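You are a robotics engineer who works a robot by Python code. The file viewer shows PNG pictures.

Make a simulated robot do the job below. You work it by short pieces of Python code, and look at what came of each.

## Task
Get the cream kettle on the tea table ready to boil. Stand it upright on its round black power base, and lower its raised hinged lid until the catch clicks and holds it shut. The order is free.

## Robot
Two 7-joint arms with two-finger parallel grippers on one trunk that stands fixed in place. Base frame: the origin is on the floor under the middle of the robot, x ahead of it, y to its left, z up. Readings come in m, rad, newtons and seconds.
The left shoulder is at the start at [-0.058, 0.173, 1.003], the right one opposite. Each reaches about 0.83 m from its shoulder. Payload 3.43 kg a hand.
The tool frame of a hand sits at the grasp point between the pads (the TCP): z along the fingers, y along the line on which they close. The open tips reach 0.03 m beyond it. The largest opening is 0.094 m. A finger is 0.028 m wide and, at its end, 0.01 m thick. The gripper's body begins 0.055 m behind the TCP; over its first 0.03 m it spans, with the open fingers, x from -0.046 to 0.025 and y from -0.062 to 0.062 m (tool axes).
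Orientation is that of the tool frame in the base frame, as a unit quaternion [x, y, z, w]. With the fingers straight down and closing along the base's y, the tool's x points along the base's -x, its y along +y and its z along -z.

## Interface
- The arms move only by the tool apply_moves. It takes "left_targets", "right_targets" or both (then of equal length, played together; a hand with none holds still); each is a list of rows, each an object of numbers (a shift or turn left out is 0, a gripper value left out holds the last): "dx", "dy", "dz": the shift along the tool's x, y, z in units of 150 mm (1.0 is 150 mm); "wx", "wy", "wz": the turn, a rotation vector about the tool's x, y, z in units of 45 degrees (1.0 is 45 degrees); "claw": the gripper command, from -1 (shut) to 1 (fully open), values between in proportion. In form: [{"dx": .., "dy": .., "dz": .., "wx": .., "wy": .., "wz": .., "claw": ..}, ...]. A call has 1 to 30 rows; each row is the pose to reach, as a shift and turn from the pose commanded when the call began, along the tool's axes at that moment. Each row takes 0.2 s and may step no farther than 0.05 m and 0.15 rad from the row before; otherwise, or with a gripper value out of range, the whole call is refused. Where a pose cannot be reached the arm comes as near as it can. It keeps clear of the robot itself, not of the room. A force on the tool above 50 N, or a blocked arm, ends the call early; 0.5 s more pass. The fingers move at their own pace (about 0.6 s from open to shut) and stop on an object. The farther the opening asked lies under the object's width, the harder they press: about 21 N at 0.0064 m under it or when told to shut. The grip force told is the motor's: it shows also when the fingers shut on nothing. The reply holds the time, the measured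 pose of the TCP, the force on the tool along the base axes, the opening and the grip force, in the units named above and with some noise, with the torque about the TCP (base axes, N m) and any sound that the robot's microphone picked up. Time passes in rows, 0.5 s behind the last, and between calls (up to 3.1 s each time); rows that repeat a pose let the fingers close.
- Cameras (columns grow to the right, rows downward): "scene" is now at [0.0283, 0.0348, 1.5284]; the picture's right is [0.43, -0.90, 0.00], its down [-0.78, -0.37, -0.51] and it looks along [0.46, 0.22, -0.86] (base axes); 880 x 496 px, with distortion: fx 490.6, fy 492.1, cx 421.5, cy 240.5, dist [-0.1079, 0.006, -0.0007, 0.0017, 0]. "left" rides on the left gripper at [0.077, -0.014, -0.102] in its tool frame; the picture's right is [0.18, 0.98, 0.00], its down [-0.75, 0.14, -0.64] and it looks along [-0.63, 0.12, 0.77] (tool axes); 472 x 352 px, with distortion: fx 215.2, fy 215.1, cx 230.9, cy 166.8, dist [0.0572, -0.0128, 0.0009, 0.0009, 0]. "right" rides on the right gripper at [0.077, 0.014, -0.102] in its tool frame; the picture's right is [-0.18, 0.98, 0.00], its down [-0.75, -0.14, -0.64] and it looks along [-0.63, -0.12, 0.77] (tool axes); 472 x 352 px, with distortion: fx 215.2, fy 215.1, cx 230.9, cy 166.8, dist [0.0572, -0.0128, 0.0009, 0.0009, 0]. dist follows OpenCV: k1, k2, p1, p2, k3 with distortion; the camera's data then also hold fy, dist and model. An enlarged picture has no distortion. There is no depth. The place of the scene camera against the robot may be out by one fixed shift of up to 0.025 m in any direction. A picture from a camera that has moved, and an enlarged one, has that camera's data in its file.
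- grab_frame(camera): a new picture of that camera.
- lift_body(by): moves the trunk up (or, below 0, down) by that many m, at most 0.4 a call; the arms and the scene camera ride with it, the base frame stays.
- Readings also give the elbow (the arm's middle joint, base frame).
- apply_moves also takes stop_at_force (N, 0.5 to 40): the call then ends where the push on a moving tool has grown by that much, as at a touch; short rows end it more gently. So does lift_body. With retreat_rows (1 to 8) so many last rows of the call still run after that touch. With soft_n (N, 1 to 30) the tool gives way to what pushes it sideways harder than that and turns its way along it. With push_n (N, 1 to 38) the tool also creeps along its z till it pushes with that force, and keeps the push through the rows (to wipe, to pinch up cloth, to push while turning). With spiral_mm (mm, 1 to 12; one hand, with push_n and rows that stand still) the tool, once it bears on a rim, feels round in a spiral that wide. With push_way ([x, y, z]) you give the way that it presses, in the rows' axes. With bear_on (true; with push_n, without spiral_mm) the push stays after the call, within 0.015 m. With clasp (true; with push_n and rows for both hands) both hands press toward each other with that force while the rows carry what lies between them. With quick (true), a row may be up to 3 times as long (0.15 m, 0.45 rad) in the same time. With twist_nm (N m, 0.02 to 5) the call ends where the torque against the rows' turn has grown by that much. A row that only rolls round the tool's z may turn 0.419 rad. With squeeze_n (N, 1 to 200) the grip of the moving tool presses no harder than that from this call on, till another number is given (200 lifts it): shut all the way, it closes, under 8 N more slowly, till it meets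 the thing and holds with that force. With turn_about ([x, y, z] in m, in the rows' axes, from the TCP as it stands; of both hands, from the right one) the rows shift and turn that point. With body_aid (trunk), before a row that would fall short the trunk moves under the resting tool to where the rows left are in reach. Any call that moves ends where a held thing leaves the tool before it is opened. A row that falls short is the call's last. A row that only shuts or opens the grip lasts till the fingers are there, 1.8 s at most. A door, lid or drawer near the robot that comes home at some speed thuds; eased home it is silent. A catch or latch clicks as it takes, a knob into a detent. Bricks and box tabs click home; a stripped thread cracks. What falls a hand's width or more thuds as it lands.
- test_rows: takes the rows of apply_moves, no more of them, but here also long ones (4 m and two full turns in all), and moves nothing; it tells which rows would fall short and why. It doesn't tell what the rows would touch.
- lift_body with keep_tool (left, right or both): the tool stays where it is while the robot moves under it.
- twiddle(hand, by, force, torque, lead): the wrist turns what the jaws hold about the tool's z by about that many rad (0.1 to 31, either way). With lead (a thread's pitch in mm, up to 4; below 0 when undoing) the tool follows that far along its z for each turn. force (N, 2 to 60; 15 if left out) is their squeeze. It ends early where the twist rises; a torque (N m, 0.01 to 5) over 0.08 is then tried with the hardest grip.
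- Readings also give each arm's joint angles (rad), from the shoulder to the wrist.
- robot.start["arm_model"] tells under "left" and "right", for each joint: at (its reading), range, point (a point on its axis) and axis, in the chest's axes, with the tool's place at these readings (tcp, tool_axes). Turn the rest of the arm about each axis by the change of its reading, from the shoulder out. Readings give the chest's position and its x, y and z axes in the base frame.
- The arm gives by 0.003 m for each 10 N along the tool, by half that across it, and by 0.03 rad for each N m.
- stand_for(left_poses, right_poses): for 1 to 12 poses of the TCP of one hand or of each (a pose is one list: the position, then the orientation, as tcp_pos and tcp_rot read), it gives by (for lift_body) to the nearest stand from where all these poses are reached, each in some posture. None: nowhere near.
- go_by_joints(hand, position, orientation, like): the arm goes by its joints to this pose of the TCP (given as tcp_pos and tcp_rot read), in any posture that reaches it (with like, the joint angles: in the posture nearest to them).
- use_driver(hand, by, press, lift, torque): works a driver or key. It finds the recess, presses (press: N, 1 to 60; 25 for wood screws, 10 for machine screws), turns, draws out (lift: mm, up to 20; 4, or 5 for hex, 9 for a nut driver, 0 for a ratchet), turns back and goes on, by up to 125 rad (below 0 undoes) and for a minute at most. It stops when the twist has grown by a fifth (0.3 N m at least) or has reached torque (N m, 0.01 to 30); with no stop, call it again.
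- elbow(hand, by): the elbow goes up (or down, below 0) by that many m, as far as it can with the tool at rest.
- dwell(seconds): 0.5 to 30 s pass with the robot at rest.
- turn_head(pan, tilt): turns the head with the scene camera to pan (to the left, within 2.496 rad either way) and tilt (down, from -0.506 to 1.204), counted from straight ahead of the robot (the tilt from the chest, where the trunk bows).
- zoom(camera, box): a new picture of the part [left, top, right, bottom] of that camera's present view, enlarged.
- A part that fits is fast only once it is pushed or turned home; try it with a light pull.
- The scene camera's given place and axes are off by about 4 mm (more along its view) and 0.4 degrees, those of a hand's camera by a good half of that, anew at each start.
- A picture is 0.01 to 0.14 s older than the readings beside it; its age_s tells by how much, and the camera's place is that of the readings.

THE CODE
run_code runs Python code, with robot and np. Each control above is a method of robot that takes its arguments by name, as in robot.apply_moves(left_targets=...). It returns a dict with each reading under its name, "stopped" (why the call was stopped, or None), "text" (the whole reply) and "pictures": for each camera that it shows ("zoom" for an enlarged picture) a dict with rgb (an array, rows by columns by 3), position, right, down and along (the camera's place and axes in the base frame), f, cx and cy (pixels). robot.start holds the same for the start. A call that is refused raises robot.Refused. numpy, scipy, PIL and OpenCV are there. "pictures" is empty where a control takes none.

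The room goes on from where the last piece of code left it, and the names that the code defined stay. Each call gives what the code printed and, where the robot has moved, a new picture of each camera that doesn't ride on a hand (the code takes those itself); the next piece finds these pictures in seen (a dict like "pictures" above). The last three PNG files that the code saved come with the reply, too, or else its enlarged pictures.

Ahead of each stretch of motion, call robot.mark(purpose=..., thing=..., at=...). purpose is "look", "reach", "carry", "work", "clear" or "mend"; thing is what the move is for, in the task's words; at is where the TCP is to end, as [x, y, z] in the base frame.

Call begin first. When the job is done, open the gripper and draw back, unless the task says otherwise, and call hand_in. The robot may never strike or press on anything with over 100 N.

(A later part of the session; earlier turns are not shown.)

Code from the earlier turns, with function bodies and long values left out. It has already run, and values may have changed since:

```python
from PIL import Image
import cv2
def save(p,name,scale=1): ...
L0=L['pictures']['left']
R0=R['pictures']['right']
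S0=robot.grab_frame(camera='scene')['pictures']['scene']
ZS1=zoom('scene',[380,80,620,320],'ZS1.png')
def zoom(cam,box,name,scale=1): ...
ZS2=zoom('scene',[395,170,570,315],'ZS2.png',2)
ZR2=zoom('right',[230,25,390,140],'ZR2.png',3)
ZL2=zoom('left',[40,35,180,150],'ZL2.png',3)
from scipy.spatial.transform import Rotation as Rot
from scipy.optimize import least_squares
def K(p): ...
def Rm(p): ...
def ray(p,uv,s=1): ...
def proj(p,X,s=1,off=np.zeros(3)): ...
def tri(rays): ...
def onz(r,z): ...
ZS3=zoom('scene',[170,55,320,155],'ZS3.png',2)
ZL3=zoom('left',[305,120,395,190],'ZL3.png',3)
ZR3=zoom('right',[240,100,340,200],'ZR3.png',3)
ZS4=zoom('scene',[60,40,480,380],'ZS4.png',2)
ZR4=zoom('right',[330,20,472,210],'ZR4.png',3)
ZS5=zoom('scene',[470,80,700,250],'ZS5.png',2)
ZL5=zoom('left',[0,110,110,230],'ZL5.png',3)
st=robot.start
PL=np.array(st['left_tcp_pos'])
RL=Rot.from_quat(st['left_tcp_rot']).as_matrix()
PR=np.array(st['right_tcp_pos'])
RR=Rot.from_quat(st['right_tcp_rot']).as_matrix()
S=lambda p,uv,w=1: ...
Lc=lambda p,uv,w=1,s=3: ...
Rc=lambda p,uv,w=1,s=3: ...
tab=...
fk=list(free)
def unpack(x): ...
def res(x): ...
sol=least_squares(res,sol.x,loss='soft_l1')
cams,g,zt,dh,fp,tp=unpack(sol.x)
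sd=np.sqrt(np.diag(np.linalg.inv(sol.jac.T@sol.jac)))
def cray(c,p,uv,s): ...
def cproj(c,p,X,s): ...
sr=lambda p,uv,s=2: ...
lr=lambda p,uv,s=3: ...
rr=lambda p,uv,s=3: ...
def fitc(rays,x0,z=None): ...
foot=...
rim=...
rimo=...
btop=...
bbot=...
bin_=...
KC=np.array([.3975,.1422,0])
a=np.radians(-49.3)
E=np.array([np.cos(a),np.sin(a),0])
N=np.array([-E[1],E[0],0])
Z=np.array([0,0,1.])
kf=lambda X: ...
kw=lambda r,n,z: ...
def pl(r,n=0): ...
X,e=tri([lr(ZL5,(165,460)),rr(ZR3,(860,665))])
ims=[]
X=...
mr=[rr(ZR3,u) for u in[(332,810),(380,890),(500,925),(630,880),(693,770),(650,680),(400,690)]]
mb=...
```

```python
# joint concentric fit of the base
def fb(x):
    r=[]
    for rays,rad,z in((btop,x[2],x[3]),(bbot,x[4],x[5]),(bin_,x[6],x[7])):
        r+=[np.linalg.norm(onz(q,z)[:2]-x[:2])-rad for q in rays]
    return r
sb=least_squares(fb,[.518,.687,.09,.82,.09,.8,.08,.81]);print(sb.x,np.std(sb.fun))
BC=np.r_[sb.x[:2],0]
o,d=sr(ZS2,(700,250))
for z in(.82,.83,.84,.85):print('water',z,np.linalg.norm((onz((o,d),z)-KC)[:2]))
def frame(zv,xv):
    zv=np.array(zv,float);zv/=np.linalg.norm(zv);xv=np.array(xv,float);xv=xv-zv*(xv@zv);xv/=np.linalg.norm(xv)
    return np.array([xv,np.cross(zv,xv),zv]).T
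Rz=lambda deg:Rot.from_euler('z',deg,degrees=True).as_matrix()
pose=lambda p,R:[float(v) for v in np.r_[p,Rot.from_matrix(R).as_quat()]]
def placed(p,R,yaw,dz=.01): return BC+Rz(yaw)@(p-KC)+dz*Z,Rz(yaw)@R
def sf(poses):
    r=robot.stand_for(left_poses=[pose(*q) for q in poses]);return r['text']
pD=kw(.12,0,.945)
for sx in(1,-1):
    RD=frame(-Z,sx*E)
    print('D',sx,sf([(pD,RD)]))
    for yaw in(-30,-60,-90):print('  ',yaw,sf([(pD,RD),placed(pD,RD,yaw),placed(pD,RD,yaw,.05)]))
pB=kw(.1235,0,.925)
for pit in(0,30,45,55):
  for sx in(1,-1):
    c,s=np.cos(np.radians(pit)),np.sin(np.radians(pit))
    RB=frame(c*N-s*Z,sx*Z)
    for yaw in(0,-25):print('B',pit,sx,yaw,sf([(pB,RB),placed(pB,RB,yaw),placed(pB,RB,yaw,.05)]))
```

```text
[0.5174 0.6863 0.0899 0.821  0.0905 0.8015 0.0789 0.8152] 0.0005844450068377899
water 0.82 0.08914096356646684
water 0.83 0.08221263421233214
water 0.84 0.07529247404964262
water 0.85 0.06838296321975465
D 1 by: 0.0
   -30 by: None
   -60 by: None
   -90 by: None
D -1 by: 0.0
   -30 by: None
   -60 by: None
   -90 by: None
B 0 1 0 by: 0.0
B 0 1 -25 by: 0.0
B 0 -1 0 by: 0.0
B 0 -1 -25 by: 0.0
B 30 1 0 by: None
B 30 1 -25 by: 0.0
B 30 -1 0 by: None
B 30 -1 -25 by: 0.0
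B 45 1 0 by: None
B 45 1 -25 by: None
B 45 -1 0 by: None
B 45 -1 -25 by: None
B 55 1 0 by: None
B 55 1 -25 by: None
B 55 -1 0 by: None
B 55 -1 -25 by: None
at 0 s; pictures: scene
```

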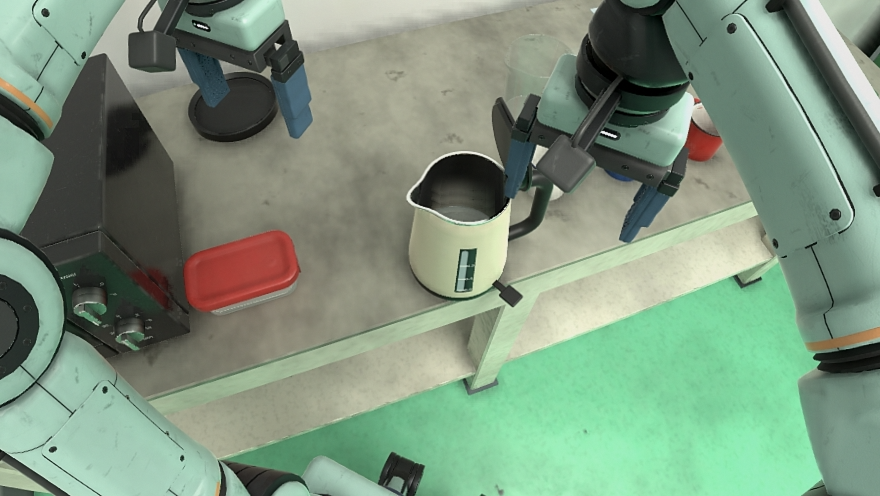

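```python
AM=st['arm_model'];CP=np.array(st['chest position']);CA=np.array(st['chest axes']).T
def FK(h,q,CP=CP,CA=CA,pts=False):
    m=AM[h];Rc_=np.eye(3);t=np.zeros(3);P=[]
    for i in range(7):
        p=np.array(m['point'][i]);ax=np.array(m['axis'][i]);ax/=np.linalg.norm(ax)
        P.append(CP+CA@(Rc_@p+t))
        Ri=cv2.Rodrigues(ax*(q[i]-m['at'][i]))[0]
        t=Rc_@(p-Ri@p)+t;Rc_=Rc_@Ri
    pos=CP+CA@(Rc_@np.array(m['tcp'])+t);Rt=CA@Rc_@np.array(m['tool_axes']).T
    return (pos,Rt,np.array(P)) if pts else (pos,Rt)
qL0=np.array(st['left_joint angles']);qR0=np.array(st['right_joint angles'])
print(FK('left',qL0,pts=True))
def IK(h,p,R,q0,w=.002):
    lo,hi=np.array(AM[h]['range']).T
    def f(q):
        pp,RR_=FK(h,q);return np.r_[pp-p,.3*cv2.Rodrigues(RR_@R.T)[0].ravel(),w*(q-q0)]
    s=least_squares(f,np.clip(q0,lo+.03,hi-.03),bounds=(lo+.02,hi-.02),max_nfev=60)
    return s.x,np.linalg.norm(s.fun[:6])
for q4 in(.04,.1,.2,.3,.4,.5,.6,.8,1.0,1.3):
    q=qL0.copy();q[3]=q4;P=FK('left',q,pts=True)[2];print(q4,np.linalg.norm(P[5]-P[1]))
SH=FK('left',qL0,pts=True)[2][1]
def grasp(psi,pit,sx=1):
    hd=-E*np.cos(np.radians(psi))+N*np.sin(np.radians(psi))
    return frame(hd*np.cos(np.radians(pit))-Z*np.sin(np.radians(pit)),sx*Z)
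wd=lambda p,R:np.linalg.norm(p-.205*R[:,2]-SH)
for psi in(0,20,40,60,75,90):
    for pit in(0,15,30,45,60):
        R=grasp(psi,pit);p=kw(.1235,0,.93)
        ds=[(wd(*placed(p,R,y,.035)),y) for y in range(0,-100,-5)]
        print(psi,pit,'pick %.3f'%wd(p,R),'place %.3f yaw %d'%min(ds))
for x in(.76,.78,.8,.83,.86,.9):
    print(x,sf([(np.array([x,.173,.93]),frame([1,0,0],Z))]))
```

```text
(array([0.2747, 0.3303, 1.1871]), array([[-1.    ,  0.0024, -0.0002],
       [ 0.0024,  1.    , -0.0012],
       [ 0.0002, -0.0012, -1.    ]]), array([[-0.0781,  0.1189,  0.856 ],
       [-0.0568,  0.1731,  1.003 ],
       [-0.0526,  0.2041,  1.0946],
       [-0.0075,  0.2784,  1.3058],
       [ 0.0776,  0.3022,  1.3559],
       [ 0.2747,  0.3305,  1.3921],
       [ 0.2747,  0.3304,  1.3221]]))
0.04 0.6213035097677729
0.1 0.6227845502074657
0.2 0.624008974750255
0.3 0.6236761028270857
0.4 0.6217867706644914
0.5 0.6183457235732002
0.6 0.6133616046885063
0.8 0.5988180813193218
1.0 0.578302298726721
1.3 0.5367977465752537
0 0 pick 0.728 place 0.443 yaw -90
0 15 pick 0.719 place 0.449 yaw -90
0 30 pick 0.701 place 0.474 yaw -90
0 45 pick 0.675 place 0.513 yaw -90
0 60 pick 0.643 place 0.562 yaw -90
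20 0 pick 0.689 place 0.448 yaw -75
20 15 pick 0.680 place 0.454 yaw -75
20 30 pick 0.665 place 0.478 yaw -75
20 45 pick 0.645 place 0.517 yaw -80
20 60 pick 0.621 place 0.565 yaw -80
40 0 pick 0.635 place 0.462 yaw -65
40 15 pick 0.627 place 0.467 yaw -65
40 30 pick 0.617 place 0.491 yaw -65
40 45 pick 0.605 place 0.529 yaw -65
40 60 pick 0.591 place 0.575 yaw -70
60 0 pick 0.570 place 0.484 yaw -50
60 15 pick 0.564 place 0.490 yaw -50
60 30 pick 0.559 place 0.512 yaw -55
60 45 pick 0.557 place 0.548 yaw -55
60 60 pick 0.558 place 0.591 yaw -60
75 0 pick 0.517 place 0.506 yaw -40
75 15 pick 0.512 place 0.511 yaw -40
75 30 pick 0.513 place 0.533 yaw -45
75 45 pick 0.520 place 0.567 yaw -50
75 60 pick 0.531 place 0.607 yaw -55
90 0 pick 0.465 place 0.532 yaw -30
90 15 pick 0.461 place 0.537 yaw -30
90 30 pick 0.468 place 0.558 yaw -35
90 45 pick 0.483 place 0.590 yaw -40
90 60 pick 0.506 place 0.625 yaw -50
0.76 by: None
0.78 by: None
0.8 by: None
0.83 by: None
0.86 by: None
0.9 by: None
at 0 s; pictures: scene
```

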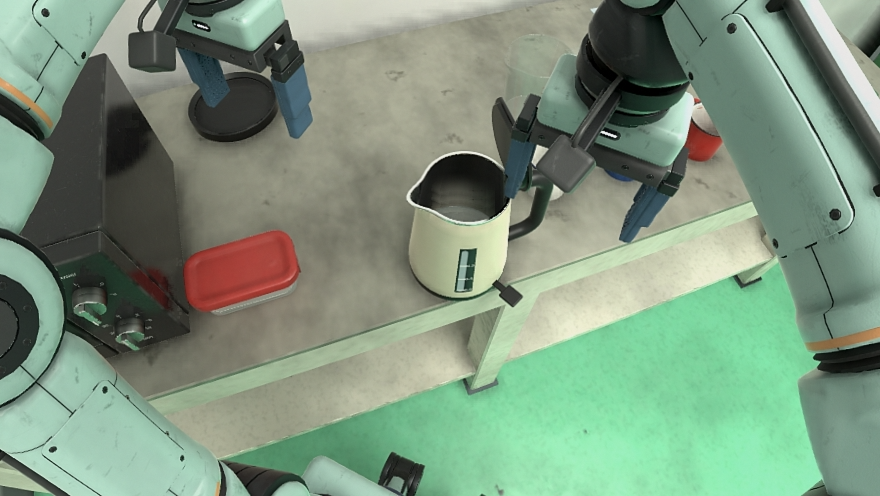

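```python
for x in(.70,.71,.72,.73,.74,.75):
    p=np.array([x,.173,.93]);R=frame([1,0,0],Z)
    print(x,round(wd(p,R),3),sf([(p,R)]))
def row(p0,R0_,p,R,claw=None):
    d=R0_.T@(p-p0)/.15;w=Rot.from_matrix(R0_.T@R).as_rotvec()/(np.pi/4)
    r=dict(dx=d[0],dy=d[1],dz=d[2],wx=w[0],wy=w[1],wz=w[2])
    if claw is not None:r['claw']=claw
    return {k:float(v) for k,v in r.items()}
for psi,pit,yaw in((60,45,-55),(40,55,-70),(75,45,-50),(90,40,-40),(20,65,-80),(0,72,-90)):
    R=grasp(psi,pit);p=kw(.1235,0,.93)
    q=placed(p,R,yaw,.035)
    print(psi,pit,yaw,wd(p,R),wd(*q),sf([(p,R)]),sf([q]))
    print('   ',IK('left',p,R,qL0),IK('left',*q,qL0))
    print('   ',robot.test_rows(left_targets=[row(PL,RL,*q)])['text'])
```

```text
0.7 0.557 by: 0.0
0.71 0.566 by: 0.0
0.72 0.576 by: 0.0
0.73 0.586 by: 0.0
0.74 0.596 by: None
0.75 0.606 by: None
60 45 -55 0.5572637863903782 0.5480247808287421 by: 0.0 by: 0.0
    (array([-0.4835,  0.9406,  0.139 ,  1.1635, -1.2203,  1.5762, -0.9752]), np.float64(3.666562529177184e-05)) (array([ 1.2783,  0.7333,  1.2531,  1.2273, -1.1239,  0.6421, -2.982 ]), np.float64(0.00016914471754582517))
    every row is in reach
40 55 -70 0.5959705621025662 0.5589169035449663 by: None by: 0.0
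    (array([-0.4601,  1.0432,  0.1148,  0.8324, -0.9722,  1.7211, -0.9156]), np.float64(7.337666626837844e-05)) (array([ 1.2497,  0.6928,  1.2083,  1.1515, -1.0438,  0.8525, -2.982 ]), np.float64(0.0001559265798101589))
    every row is in reach
75 45 -50 0.5197746237732532 0.5671364457356834 by: 0.0 by: 0.0
    (array([-0.4342,  0.8248,  0.2063,  1.4027, -1.3564,  1.4151, -1.0305]), np.float64(2.327454198711222e-05)) (array([ 0.4157,  0.5493, -0.4171,  1.0912, -2.3052, -0.6878, -1.1643]), np.float64(9.135871020643124e-05))
    left hand would fall short: row 1 (row 1: joint 7 at its end (1 is at the shoulder); short by 0.015 m and 0.122 rad; another posture of the arm reaches the last pose; with body_aid the robot looks for a place from which the rows are in reach)
90 40 -40 0.477284019606694 0.5783587217937263 by: 0.0 by: 0.0
    (array([-0.3965,  0.7377,  0.2356,  1.6301, -1.5727,  1.2814, -1.0282]), np.float64(1.991768376738084e-05)) (array([ 0.4889,  0.609 , -0.3327,  1.0005, -2.1983, -0.7233, -1.3084]), np.float64(9.314001949049345e-05))
    left hand would fall short: row 1 (row 1: joint 7 at its end (1 is at the shoulder); short by 0.023 m and 0.192 rad; another posture of the arm reaches the last pose; with body_aid the robot looks for a place from which the rows are in reach)
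20 65 -80 0.6121223747722703 0.5821907185223774 by: None by: 0.0
    (array([-0.4095,  1.0918,  0.1182,  0.6233, -0.7707,  1.7998, -0.7281]), np.float64(0.00012138233922384994)) (array([ 1.0086,  0.6111,  0.7959,  0.9658, -0.7637,  1.0099, -2.982 ]), np.float64(0.00010356396322824281))
    every row is in reach
0 72 -90 0.6136457059825011 0.6040882489811894 by: None by: None
    (array([-0.3552,  1.07  ,  0.1447,  0.5976, -0.6342,  1.7861, -0.4272]), np.float64(0.00011927197856203838)) (array([ 0.8219,  0.6517,  0.4848,  0.7364, -0.5848,  1.1943, -2.9577]), np.float64(9.021809301260066e-05))
    every row is in reach
at 0 s; pictures: scene
```

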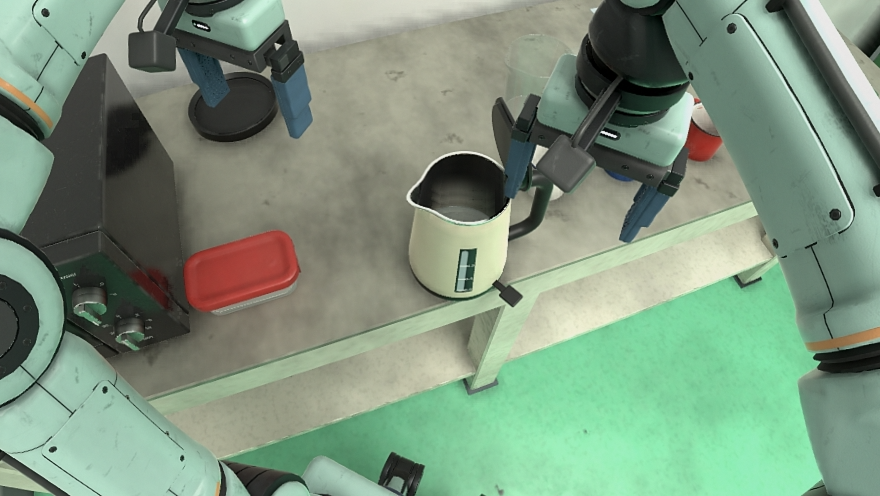

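```python
from scipy.spatial.transform import Slerp
from scipy.special import comb
cmd={'left':(PL.copy(),RL.copy()),'right':(PR.copy(),RR.copy())}
claw=lambda gap:float(np.clip(gap/.094*2-1,-1,1))
ease=lambda t:(1-np.cos(np.pi*np.clip(t,0,1)))/2
def bez(P,t):
    n=len(P)-1;return sum(comb(n,i)*t**i*(1-t)**(n-i)*np.array(P[i]) for i in range(n+1))
def slerp(Ra,Rb,t): return Ra@Rot.from_rotvec(Rot.from_matrix(Ra.T@Rb).as_rotvec()*t).as_matrix()
def rows(h,path): return [row(*cmd[h],*q) for q in path]
def steps(h,path):
    P=[cmd[h]]+[q[:2] for q in path]
    return max(np.linalg.norm(a[0]-b[0]) for a,b in zip(P,P[1:])),max(Rot.from_matrix(a[1].T@b[1]).magnitude() for a,b in zip(P,P[1:]))
def meas(r,h): return np.array(r[h+'_tcp_pos']),Rot.from_quat(r[h+'_tcp_rot']).as_matrix()
def go(left=None,right=None,**k):
    global last
    a={}
    if left:a['left_targets']=rows('left',left)
    if right:a['right_targets']=rows('right',right)
    last=r=robot.apply_moves(**a,**k);print(r['text'])
    for h,p in(('left',left),('right',right)):
        if p: cmd[h]=meas(r,h) if (r['stopped'] or 'soft_n' in k or 'push_n' in k) else (p[-1][0].copy(),p[-1][1].copy())
    return r
RLid=frame(-Z,-E)
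p1=kw(.083,0,1.114)
n=11
ctrl=[PR,kw(.09,-.04,1.19),kw(.095,.0,1.18),kw(.092,0,1.15),p1]
path=[(bez(ctrl,ease(i/n)),slerp(RR,RLid,ease(i/(n-1))),claw(.094-.044*min(1,i/6))) for i in range(1,n+1)]
for q in path:print(kf(q[0]))
print(steps('right',path))
t=robot.test_rows(right_targets=rows('right',path+[(kw(.04,0,1.09),RLid),(kw(-.007,0,1.028),RLid)]))['text'];print(t)
if 'every row' in t and steps('right',path)[0]<.05:
    robot.mark(purpose='reach',thing='hinged lid of the kettle',at=p1.tolist())
    r=go(right=path)
    R1=robot.grab_frame(camera='right')['pictures']['right'];save(R1,'R1.png',3)
    ZL6=zoom('left',[0,70,160,230],'ZL6.png',2)
```

```text
[ 0.0352 -0.1491  1.1875]
[ 0.0474 -0.1238  1.1877]
[ 0.0627 -0.09    1.1868]
[ 0.0764 -0.0563  1.1834]
[ 0.0856 -0.0297  1.1763]
[ 0.0897 -0.0126  1.1654]
[ 0.0899 -0.004   1.1518]
[ 0.0881 -0.0008  1.1375]
[ 0.0856 -0.0001  1.1252]
[ 0.0837 -0.      1.1169]
[ 0.083 -0.     1.114]
(np.float64(0.037160116023322136), 0.13325577521603799)
right hand would fall short: row 4, 5, 6, 7, 8, 9, 10, 11, 12 (row 4: joint 6 at its end (1 is at the shoulder); short by 0.026 m and 0.087 rad; another posture of the arm reaches the last pose; with body_aid the robot looks for a place from which the rows are in reach)
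at 0 s; pictures: scene
```

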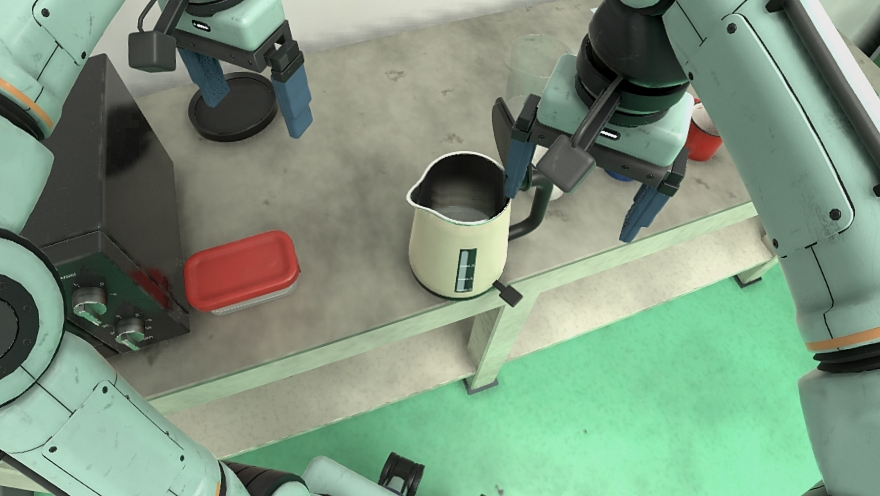

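```python
RLid=grasp(90,42,-1)
tipoff=RLid@np.array([.0135,0,.03])
tl=lambda r,z,n=0:kw(r,n,z)-tipoff
p1=tl(.103,1.073)
n=10
ctrl=[PR,kw(.08,-.13,1.17),tl(.112,1.09,-.03),p1]
path=[(bez(ctrl,ease(i/n)),slerp(RR,RLid,.5*ease(i/n)+.5*i/n),claw(.094*(1-min(1,i/6)))) for i in range(1,n+1)]
for q in path:print(kf(q[0]))
print(steps('right',path))
t=robot.test_rows(right_targets=rows('right',path+[(tl(.04,1.07),RLid),(tl(-.01,1.02),RLid)]))['text'];print(t)
if 'every row' in t and steps('right',path)[0]<.05:
    robot.mark(purpose='reach',thing='hinged lid of the kettle',at=p1.tolist())
    r=go(right=path)
    R1=robot.grab_frame(camera='right')['pictures']['right'];save(R1,'R1.png',3)
    ZL6=zoom('left',[0,70,160,230],'ZL6.png',2)
```

```text
[ 0.0341 -0.1563  1.186 ]
[ 0.0442 -0.1489  1.1815]
[ 0.0587 -0.1345  1.173 ]
[ 0.0746 -0.1129  1.1604]
[ 0.0887 -0.0864  1.1451]
[ 0.0986 -0.0599  1.1298]
[ 0.1035 -0.038   1.1172]
[ 0.1045 -0.0233  1.1088]
[ 0.1036 -0.0156  1.1044]
[ 0.103  -0.0133  1.1031]
(np.float64(0.03363134873274868), 0.13767361204555573)
every row is in reach
clock: 2.8
left_tcp_pos: [0.2742, 0.3308, 1.1867]
left_tcp_rot: [0.0, 1.0, 0.0, 0.0]
left_ft_force: [0.2, -0.2, 0.1]
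left_wrist_torque: [0.02, -0.03, 0.01]
left_finger_gap: 0.0942
left_finger_force: 0.0
left_joint angles: [0.239, -0.096, 0.208, 1.312, -0.326, 1.751, -0.145]
left_elbow: [-0.0096, 0.2792, 1.3054]
right_tcp_pos: [0.4542, 0.0543, 1.1027]
right_tcp_rot: [-0.317, 0.857, 0.141, 0.381]
right_ft_force: [0.2, -0.6, 0.5]
right_wrist_torque: [-0.01, 0.01, -0.01]
right_finger_gap: 0.0001
right_finger_force: 16.6
right_joint angles: [-0.578, 0.298, -0.031, 1.621, -0.26, 0.466, -0.152]
right_elbow: [0.0937, -0.2089, 1.2865]
right joints allow a turn about the tool's z of: [4.189, -3.316]
trunk travel left (down, up): [-0.28, 0.056]
chest position: [-0.0865, -0.0003, 1.0073]
chest axes: [[0.9897, 0.0, -0.1434], [0.0, 1.0, 0.0], [0.1434, 0.0, 0.9897]]
head pan, tilt: [0.449, 1.04]
ZL6.png (351, 472, 3) {'f': 477.8, 'cx': 540.5, 'cy': 211.9}
at 3 s; pictures: scene, R1.png, ZL6.png
```

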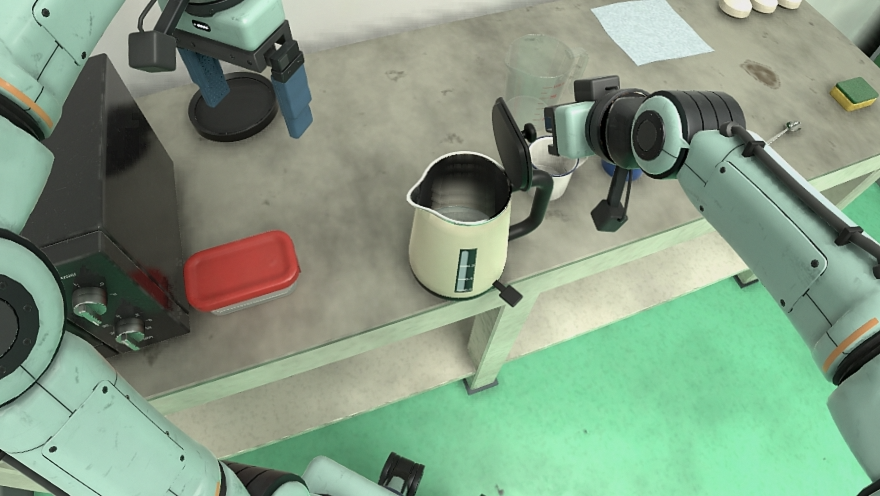

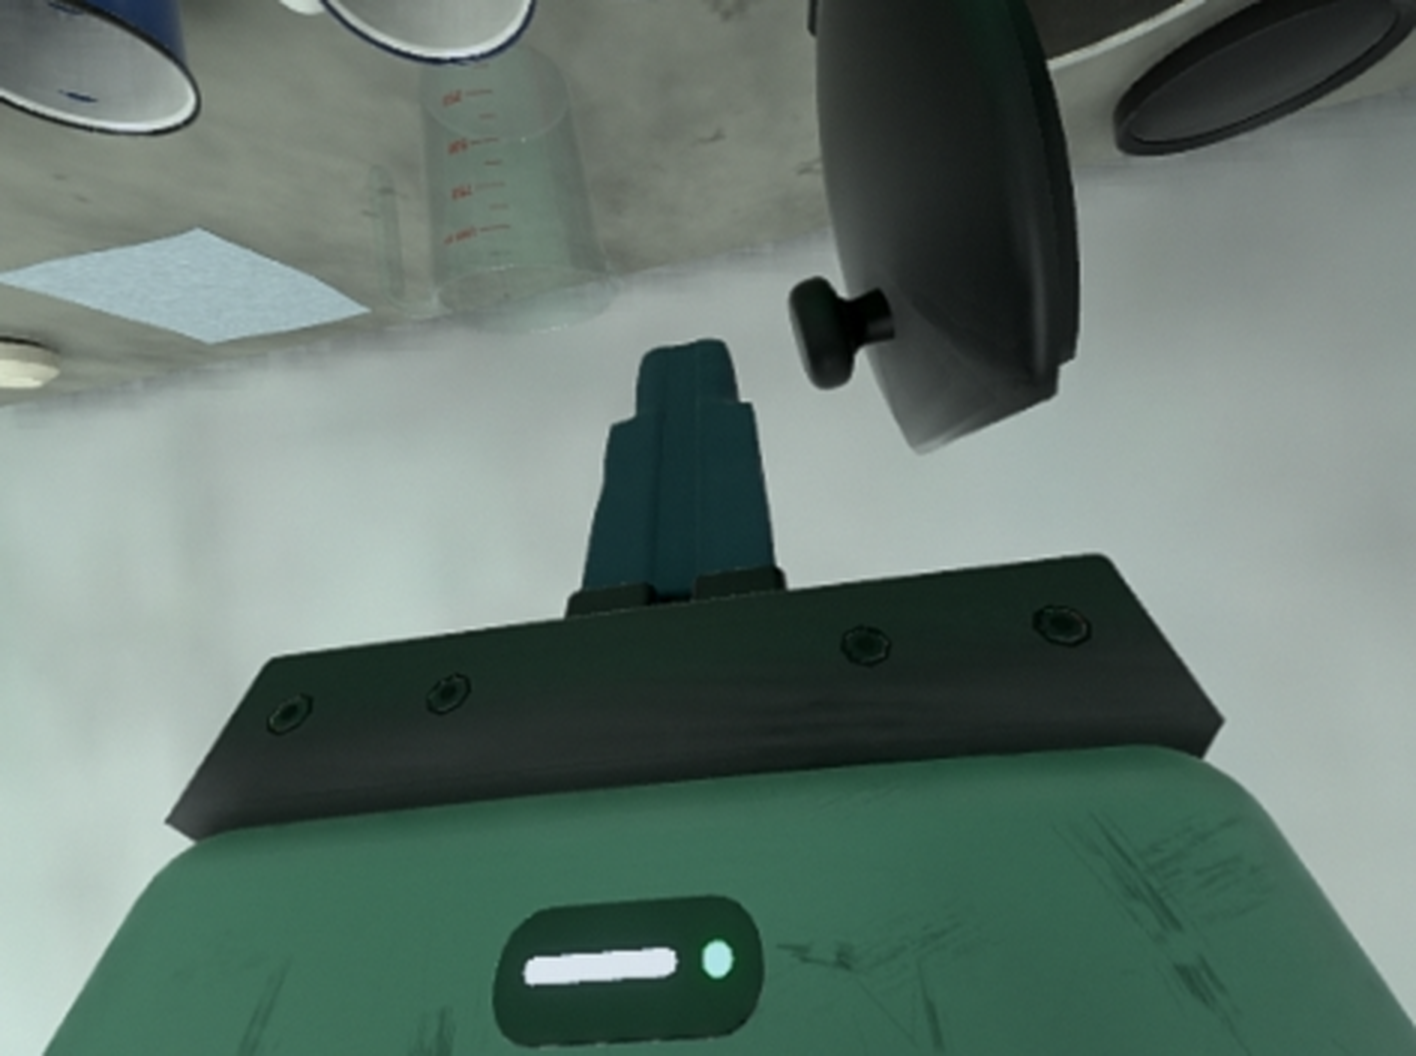

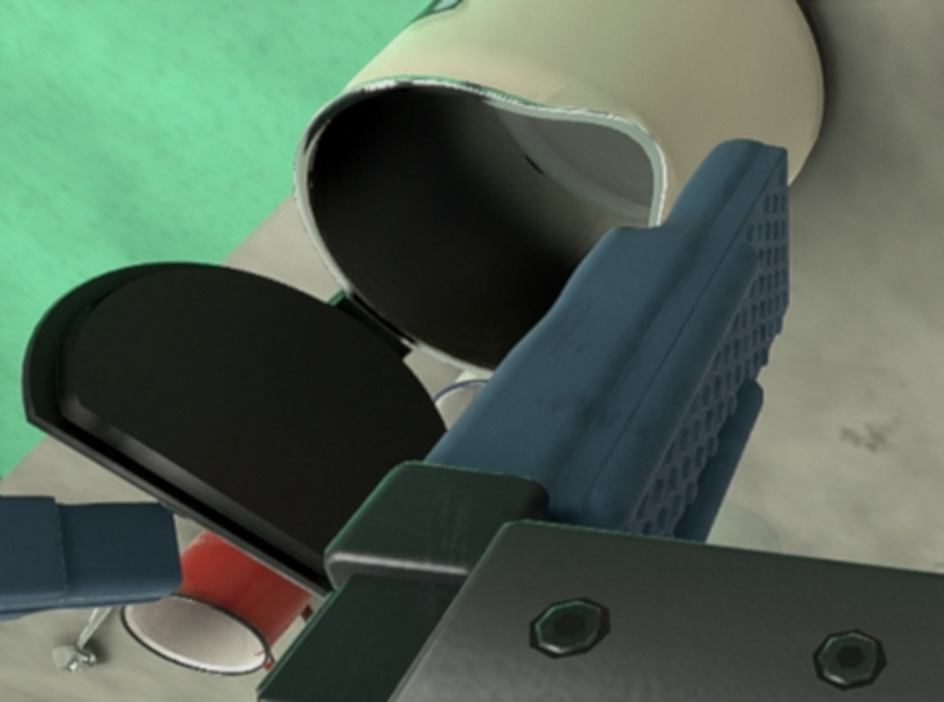

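```python
camT={'L':(Rm(L0).T@cams['L'][0],Rm(L0).T@cams['L'][1]@Rm(L0)),'R':(Rm(R0).T@cams['R'][0],Rm(R0).T@cams['R'][1]@Rm(R0)),'S':(Rm(S0).T@cams['S'][0],Rm(S0).T@cams['S'][1]@Rm(S0))}
def corr(c,p):
    M=Rm(p);return M@camT[c][0],M@camT[c][1]@M.T
def cray(c,p,uv,s):
    o,d=ray(p,uv,s);t,Rr=corr(c,p);return o+t,Rr@d
def cproj(c,p,X,s):
    t,Rr=corr(c,p);o=np.array(p['position'])
    return proj(p,(np.atleast_2d(X)-o-t)@Rr+o,s)
X,e=tri([rr(R1,(821,333)),rr(ZR3,(830,885))]);print('knob head',kf(X),e)
for u in[(797,338),(815,276),(830,390),(888,313)]:print(u,pl(rr(R1,u)))
print('corners',kf(tri([rr(R1,(1045,398)),lr(ZL5,(58,490))])[0]),kf(tri([rr(R1,(920,453)),sr(ZS5,(378,130))])[0]))
ZS6=zoom('scene',[440,85,600,250],'ZS6.png',2)
ZR6=zoom('right',[360,0,472,75],'ZR6.png',3)
def circ(C,rad,z,n=90):
    t=np.linspace(0,2*np.pi,n);return np.c_[C[0]+rad*np.cos(t),C[1]+rad*np.sin(t),np.full(n,z)]
def over(c,p,curves,name,s):
    im=cv2.resize(p['rgb'],None,fx=s,fy=s,interpolation=cv2.INTER_CUBIC)
    for X,col in zip(curves,[(255,0,0),(0,255,0),(0,128,255),(255,255,0),(255,0,255)]*3):
        for u in cproj(c,p,X,s):
            if np.abs(u).max()<5000: cv2.circle(im,(int(round(u[0])),int(round(u[1]))),2,col,-1)
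    Image.fromarray(im).save(name)
over('R',ZR6,[circ(BC,.09,.821),circ(BC,.079,.815)],'ZR6.png',3)
```

```text
knob head [0.0739 0.0017 1.0744] [np.float64(0.0008349715510274187), np.float64(0.000834971551027603)]
(797, 338) [0.0799 0.     1.0756]
(815, 276) [0.0743 0.     1.063 ]
(830, 390) [0.0746 0.     1.0879]
(888, 313) [ 0.0605 -0.      1.0738]
corners [ 0.0487 -0.0402  1.101 ] [0.0482 0.0412 1.1007]
ZS6.png (497, 880, 3) {'f': 1449.0, 'cx': 142.8, 'cy': 468.8}
ZR6.png (351, 472, 3) {'f': 970.9, 'cx': -558.9, 'cy': 734.5}
at 3 s; pictures: ZS6.png, ZR6.png
```

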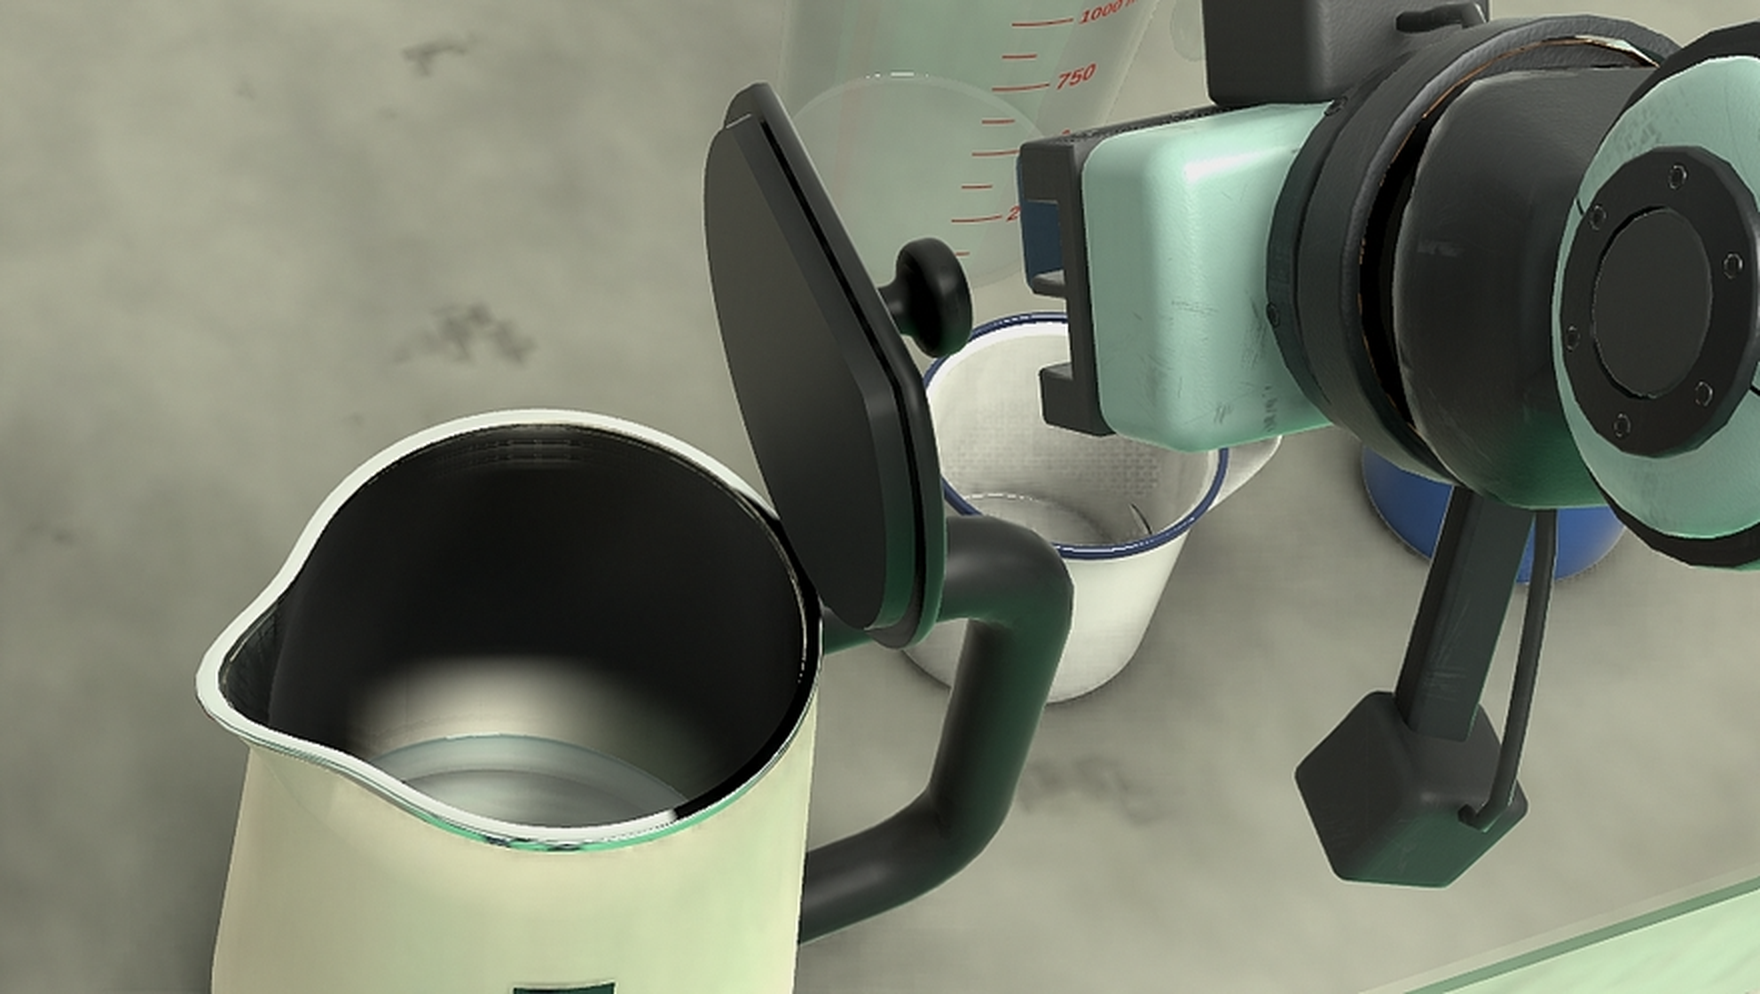

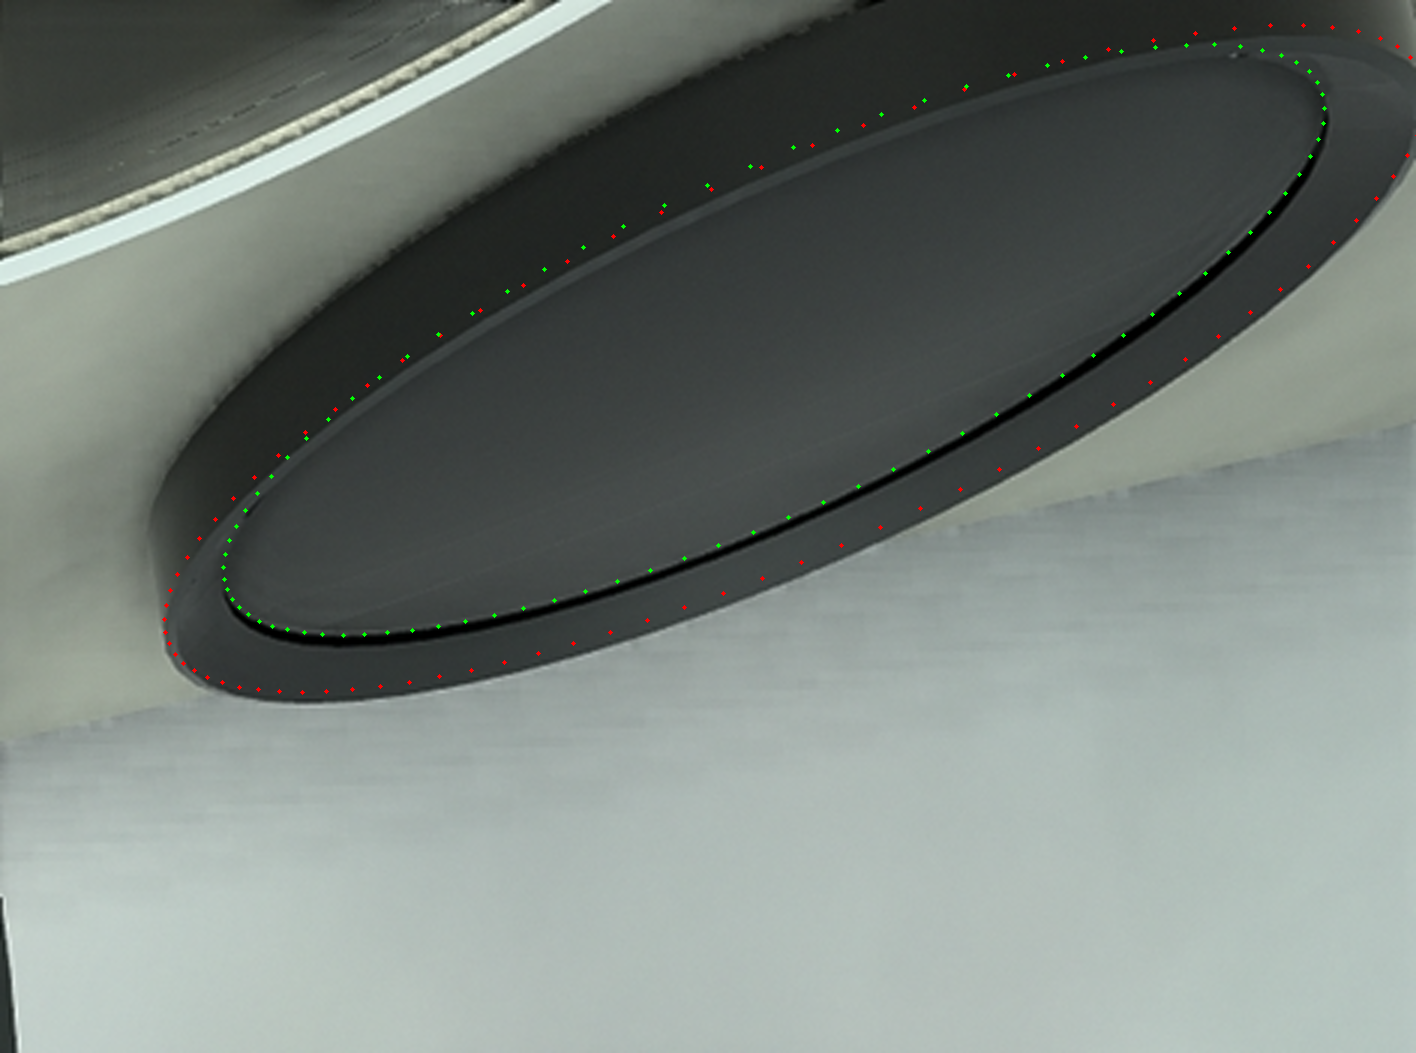

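```python
Hr,Hz,Rk=.059,.999,.0795
def lidp(phi):
    f=np.radians(phi);th=np.radians(max(phi-21,0))
    return tl(Hr-Rk*np.cos(f)+.009*np.sin(th),Hz+Rk*np.sin(f)-.003*np.sin(th),.001)
path=[(tl(.095,1.0725,.001),RLid)]+[(lidp(f),RLid) for f in np.linspace(105,31,20)]
robot.mark(purpose='work',thing='hinged lid of the kettle',at=lidp(21).tolist())
r=go(right=path,stop_at_force=3.5)
R2=robot.grab_frame(camera='right')['pictures']['right'];save(R2,'R2.png',2)
ZL7=zoom('left',[20,30,200,190],'ZL7.png',2)
print(kf(meas(r,'right')[0]+tipoff))
```

```text
clock: 8.1
left_tcp_pos: [0.2741, 0.3309, 1.1866]
left_tcp_rot: [0.0, 1.0, 0.0, 0.0]
left_ft_force: [0.1, 0.2, 0.2]
left_wrist_torque: [0.03, 0.01, 0.03]
left_finger_gap: 0.0942
left_finger_force: 0.0
left_joint angles: [0.239, -0.096, 0.208, 1.312, -0.326, 1.751, -0.145]
left_elbow: [-0.0096, 0.2792, 1.3054]
right_tcp_pos: [0.3805, 0.1396, 1.0674]
right_tcp_rot: [-0.316, 0.858, 0.141, 0.381]
right_ft_force: [0.8, 0.9, -0.2]
right_wrist_torque: [-0.01, 0.02, -0.03]
right_finger_gap: 0.0001
right_finger_force: 16.5
right_joint angles: [-0.995, 0.349, -0.272, 1.812, -0.627, 0.323, 0.415]
right_elbow: [0.0727, -0.1636, 1.3002]
right joints allow a turn about the tool's z of: [3.84, -3.84]
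trunk travel left (down, up): [-0.28, 0.056]
chest position: [-0.0865, -0.0003, 1.0073]
chest axes: [[0.9897, 0.0, -0.1433], [0.0, 1.0, 0.0], [0.1433, 0.0, 0.9897]]
head pan, tilt: [0.449, 1.04]
heard: click
ZL7.png (351, 472, 3) {'f': 479.6, 'cx': 495.9, 'cy': 299.0}
[-0.0091 -0.0013  1.0373]
at 8 s; pictures: scene, R2.png, ZL7.png
```

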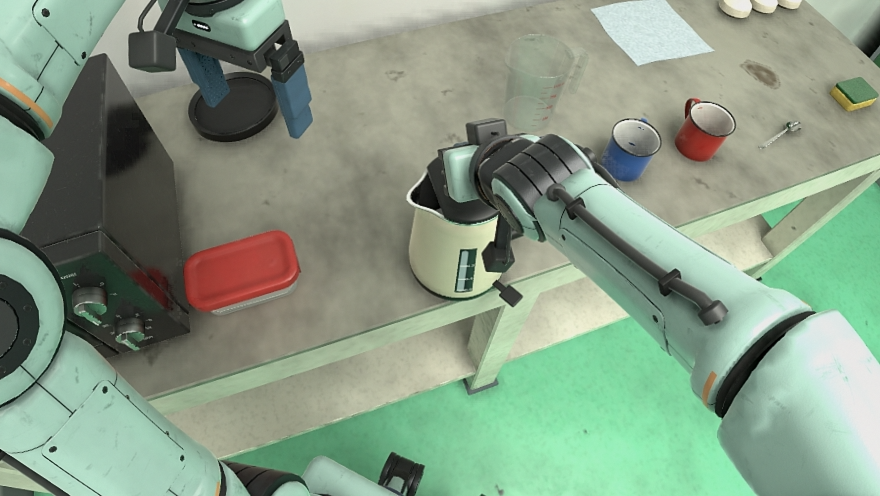

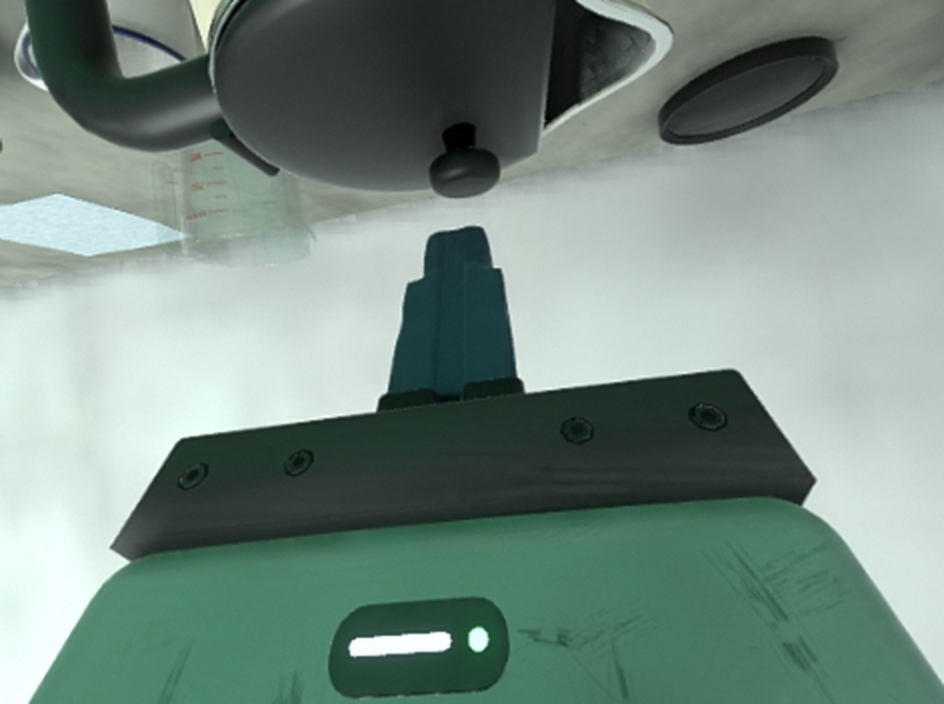

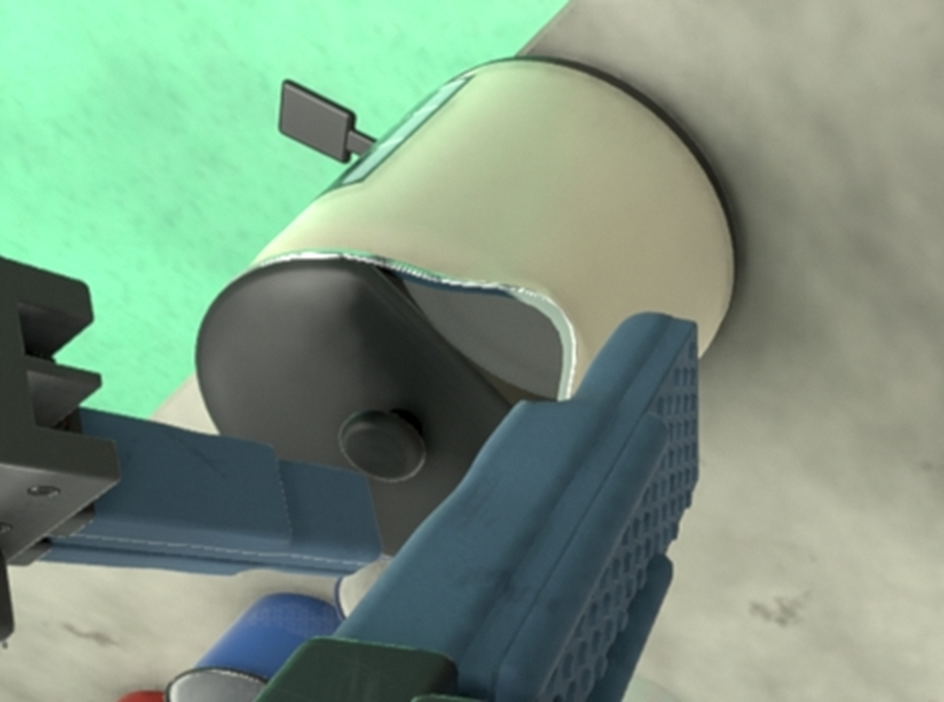

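```python
ZR7=zoom('right',[90,0,345,120],'ZR7.png',3)
ZL8=zoom('left',[40,75,150,160],'ZL8.png',3)
ZS7=zoom('scene',[395,140,530,240],'ZS7.png',2)
X,e=tri([rr(R2,(465,178),2),lr(ZL7,(380,448),2)]);print(kf(X),e)
```

```text
ZR7.png (351, 472, 3) {'f': 406.2, 'cx': 260.3, 'cy': 341.5}
ZL8.png (351, 472, 3) {'f': 901.7, 'cx': 790.0, 'cy': 378.9}
ZS7.png (497, 880, 3) {'f': 2427.3, 'cx': 235.3, 'cy': 499.8}
[-0.0126 -0.0004  1.0227] [np.float64(0.0004572780264580882), np.float64(0.0004572780264578872)]
at 8 s; pictures: ZR7.png, ZL8.png, ZS7.png
```

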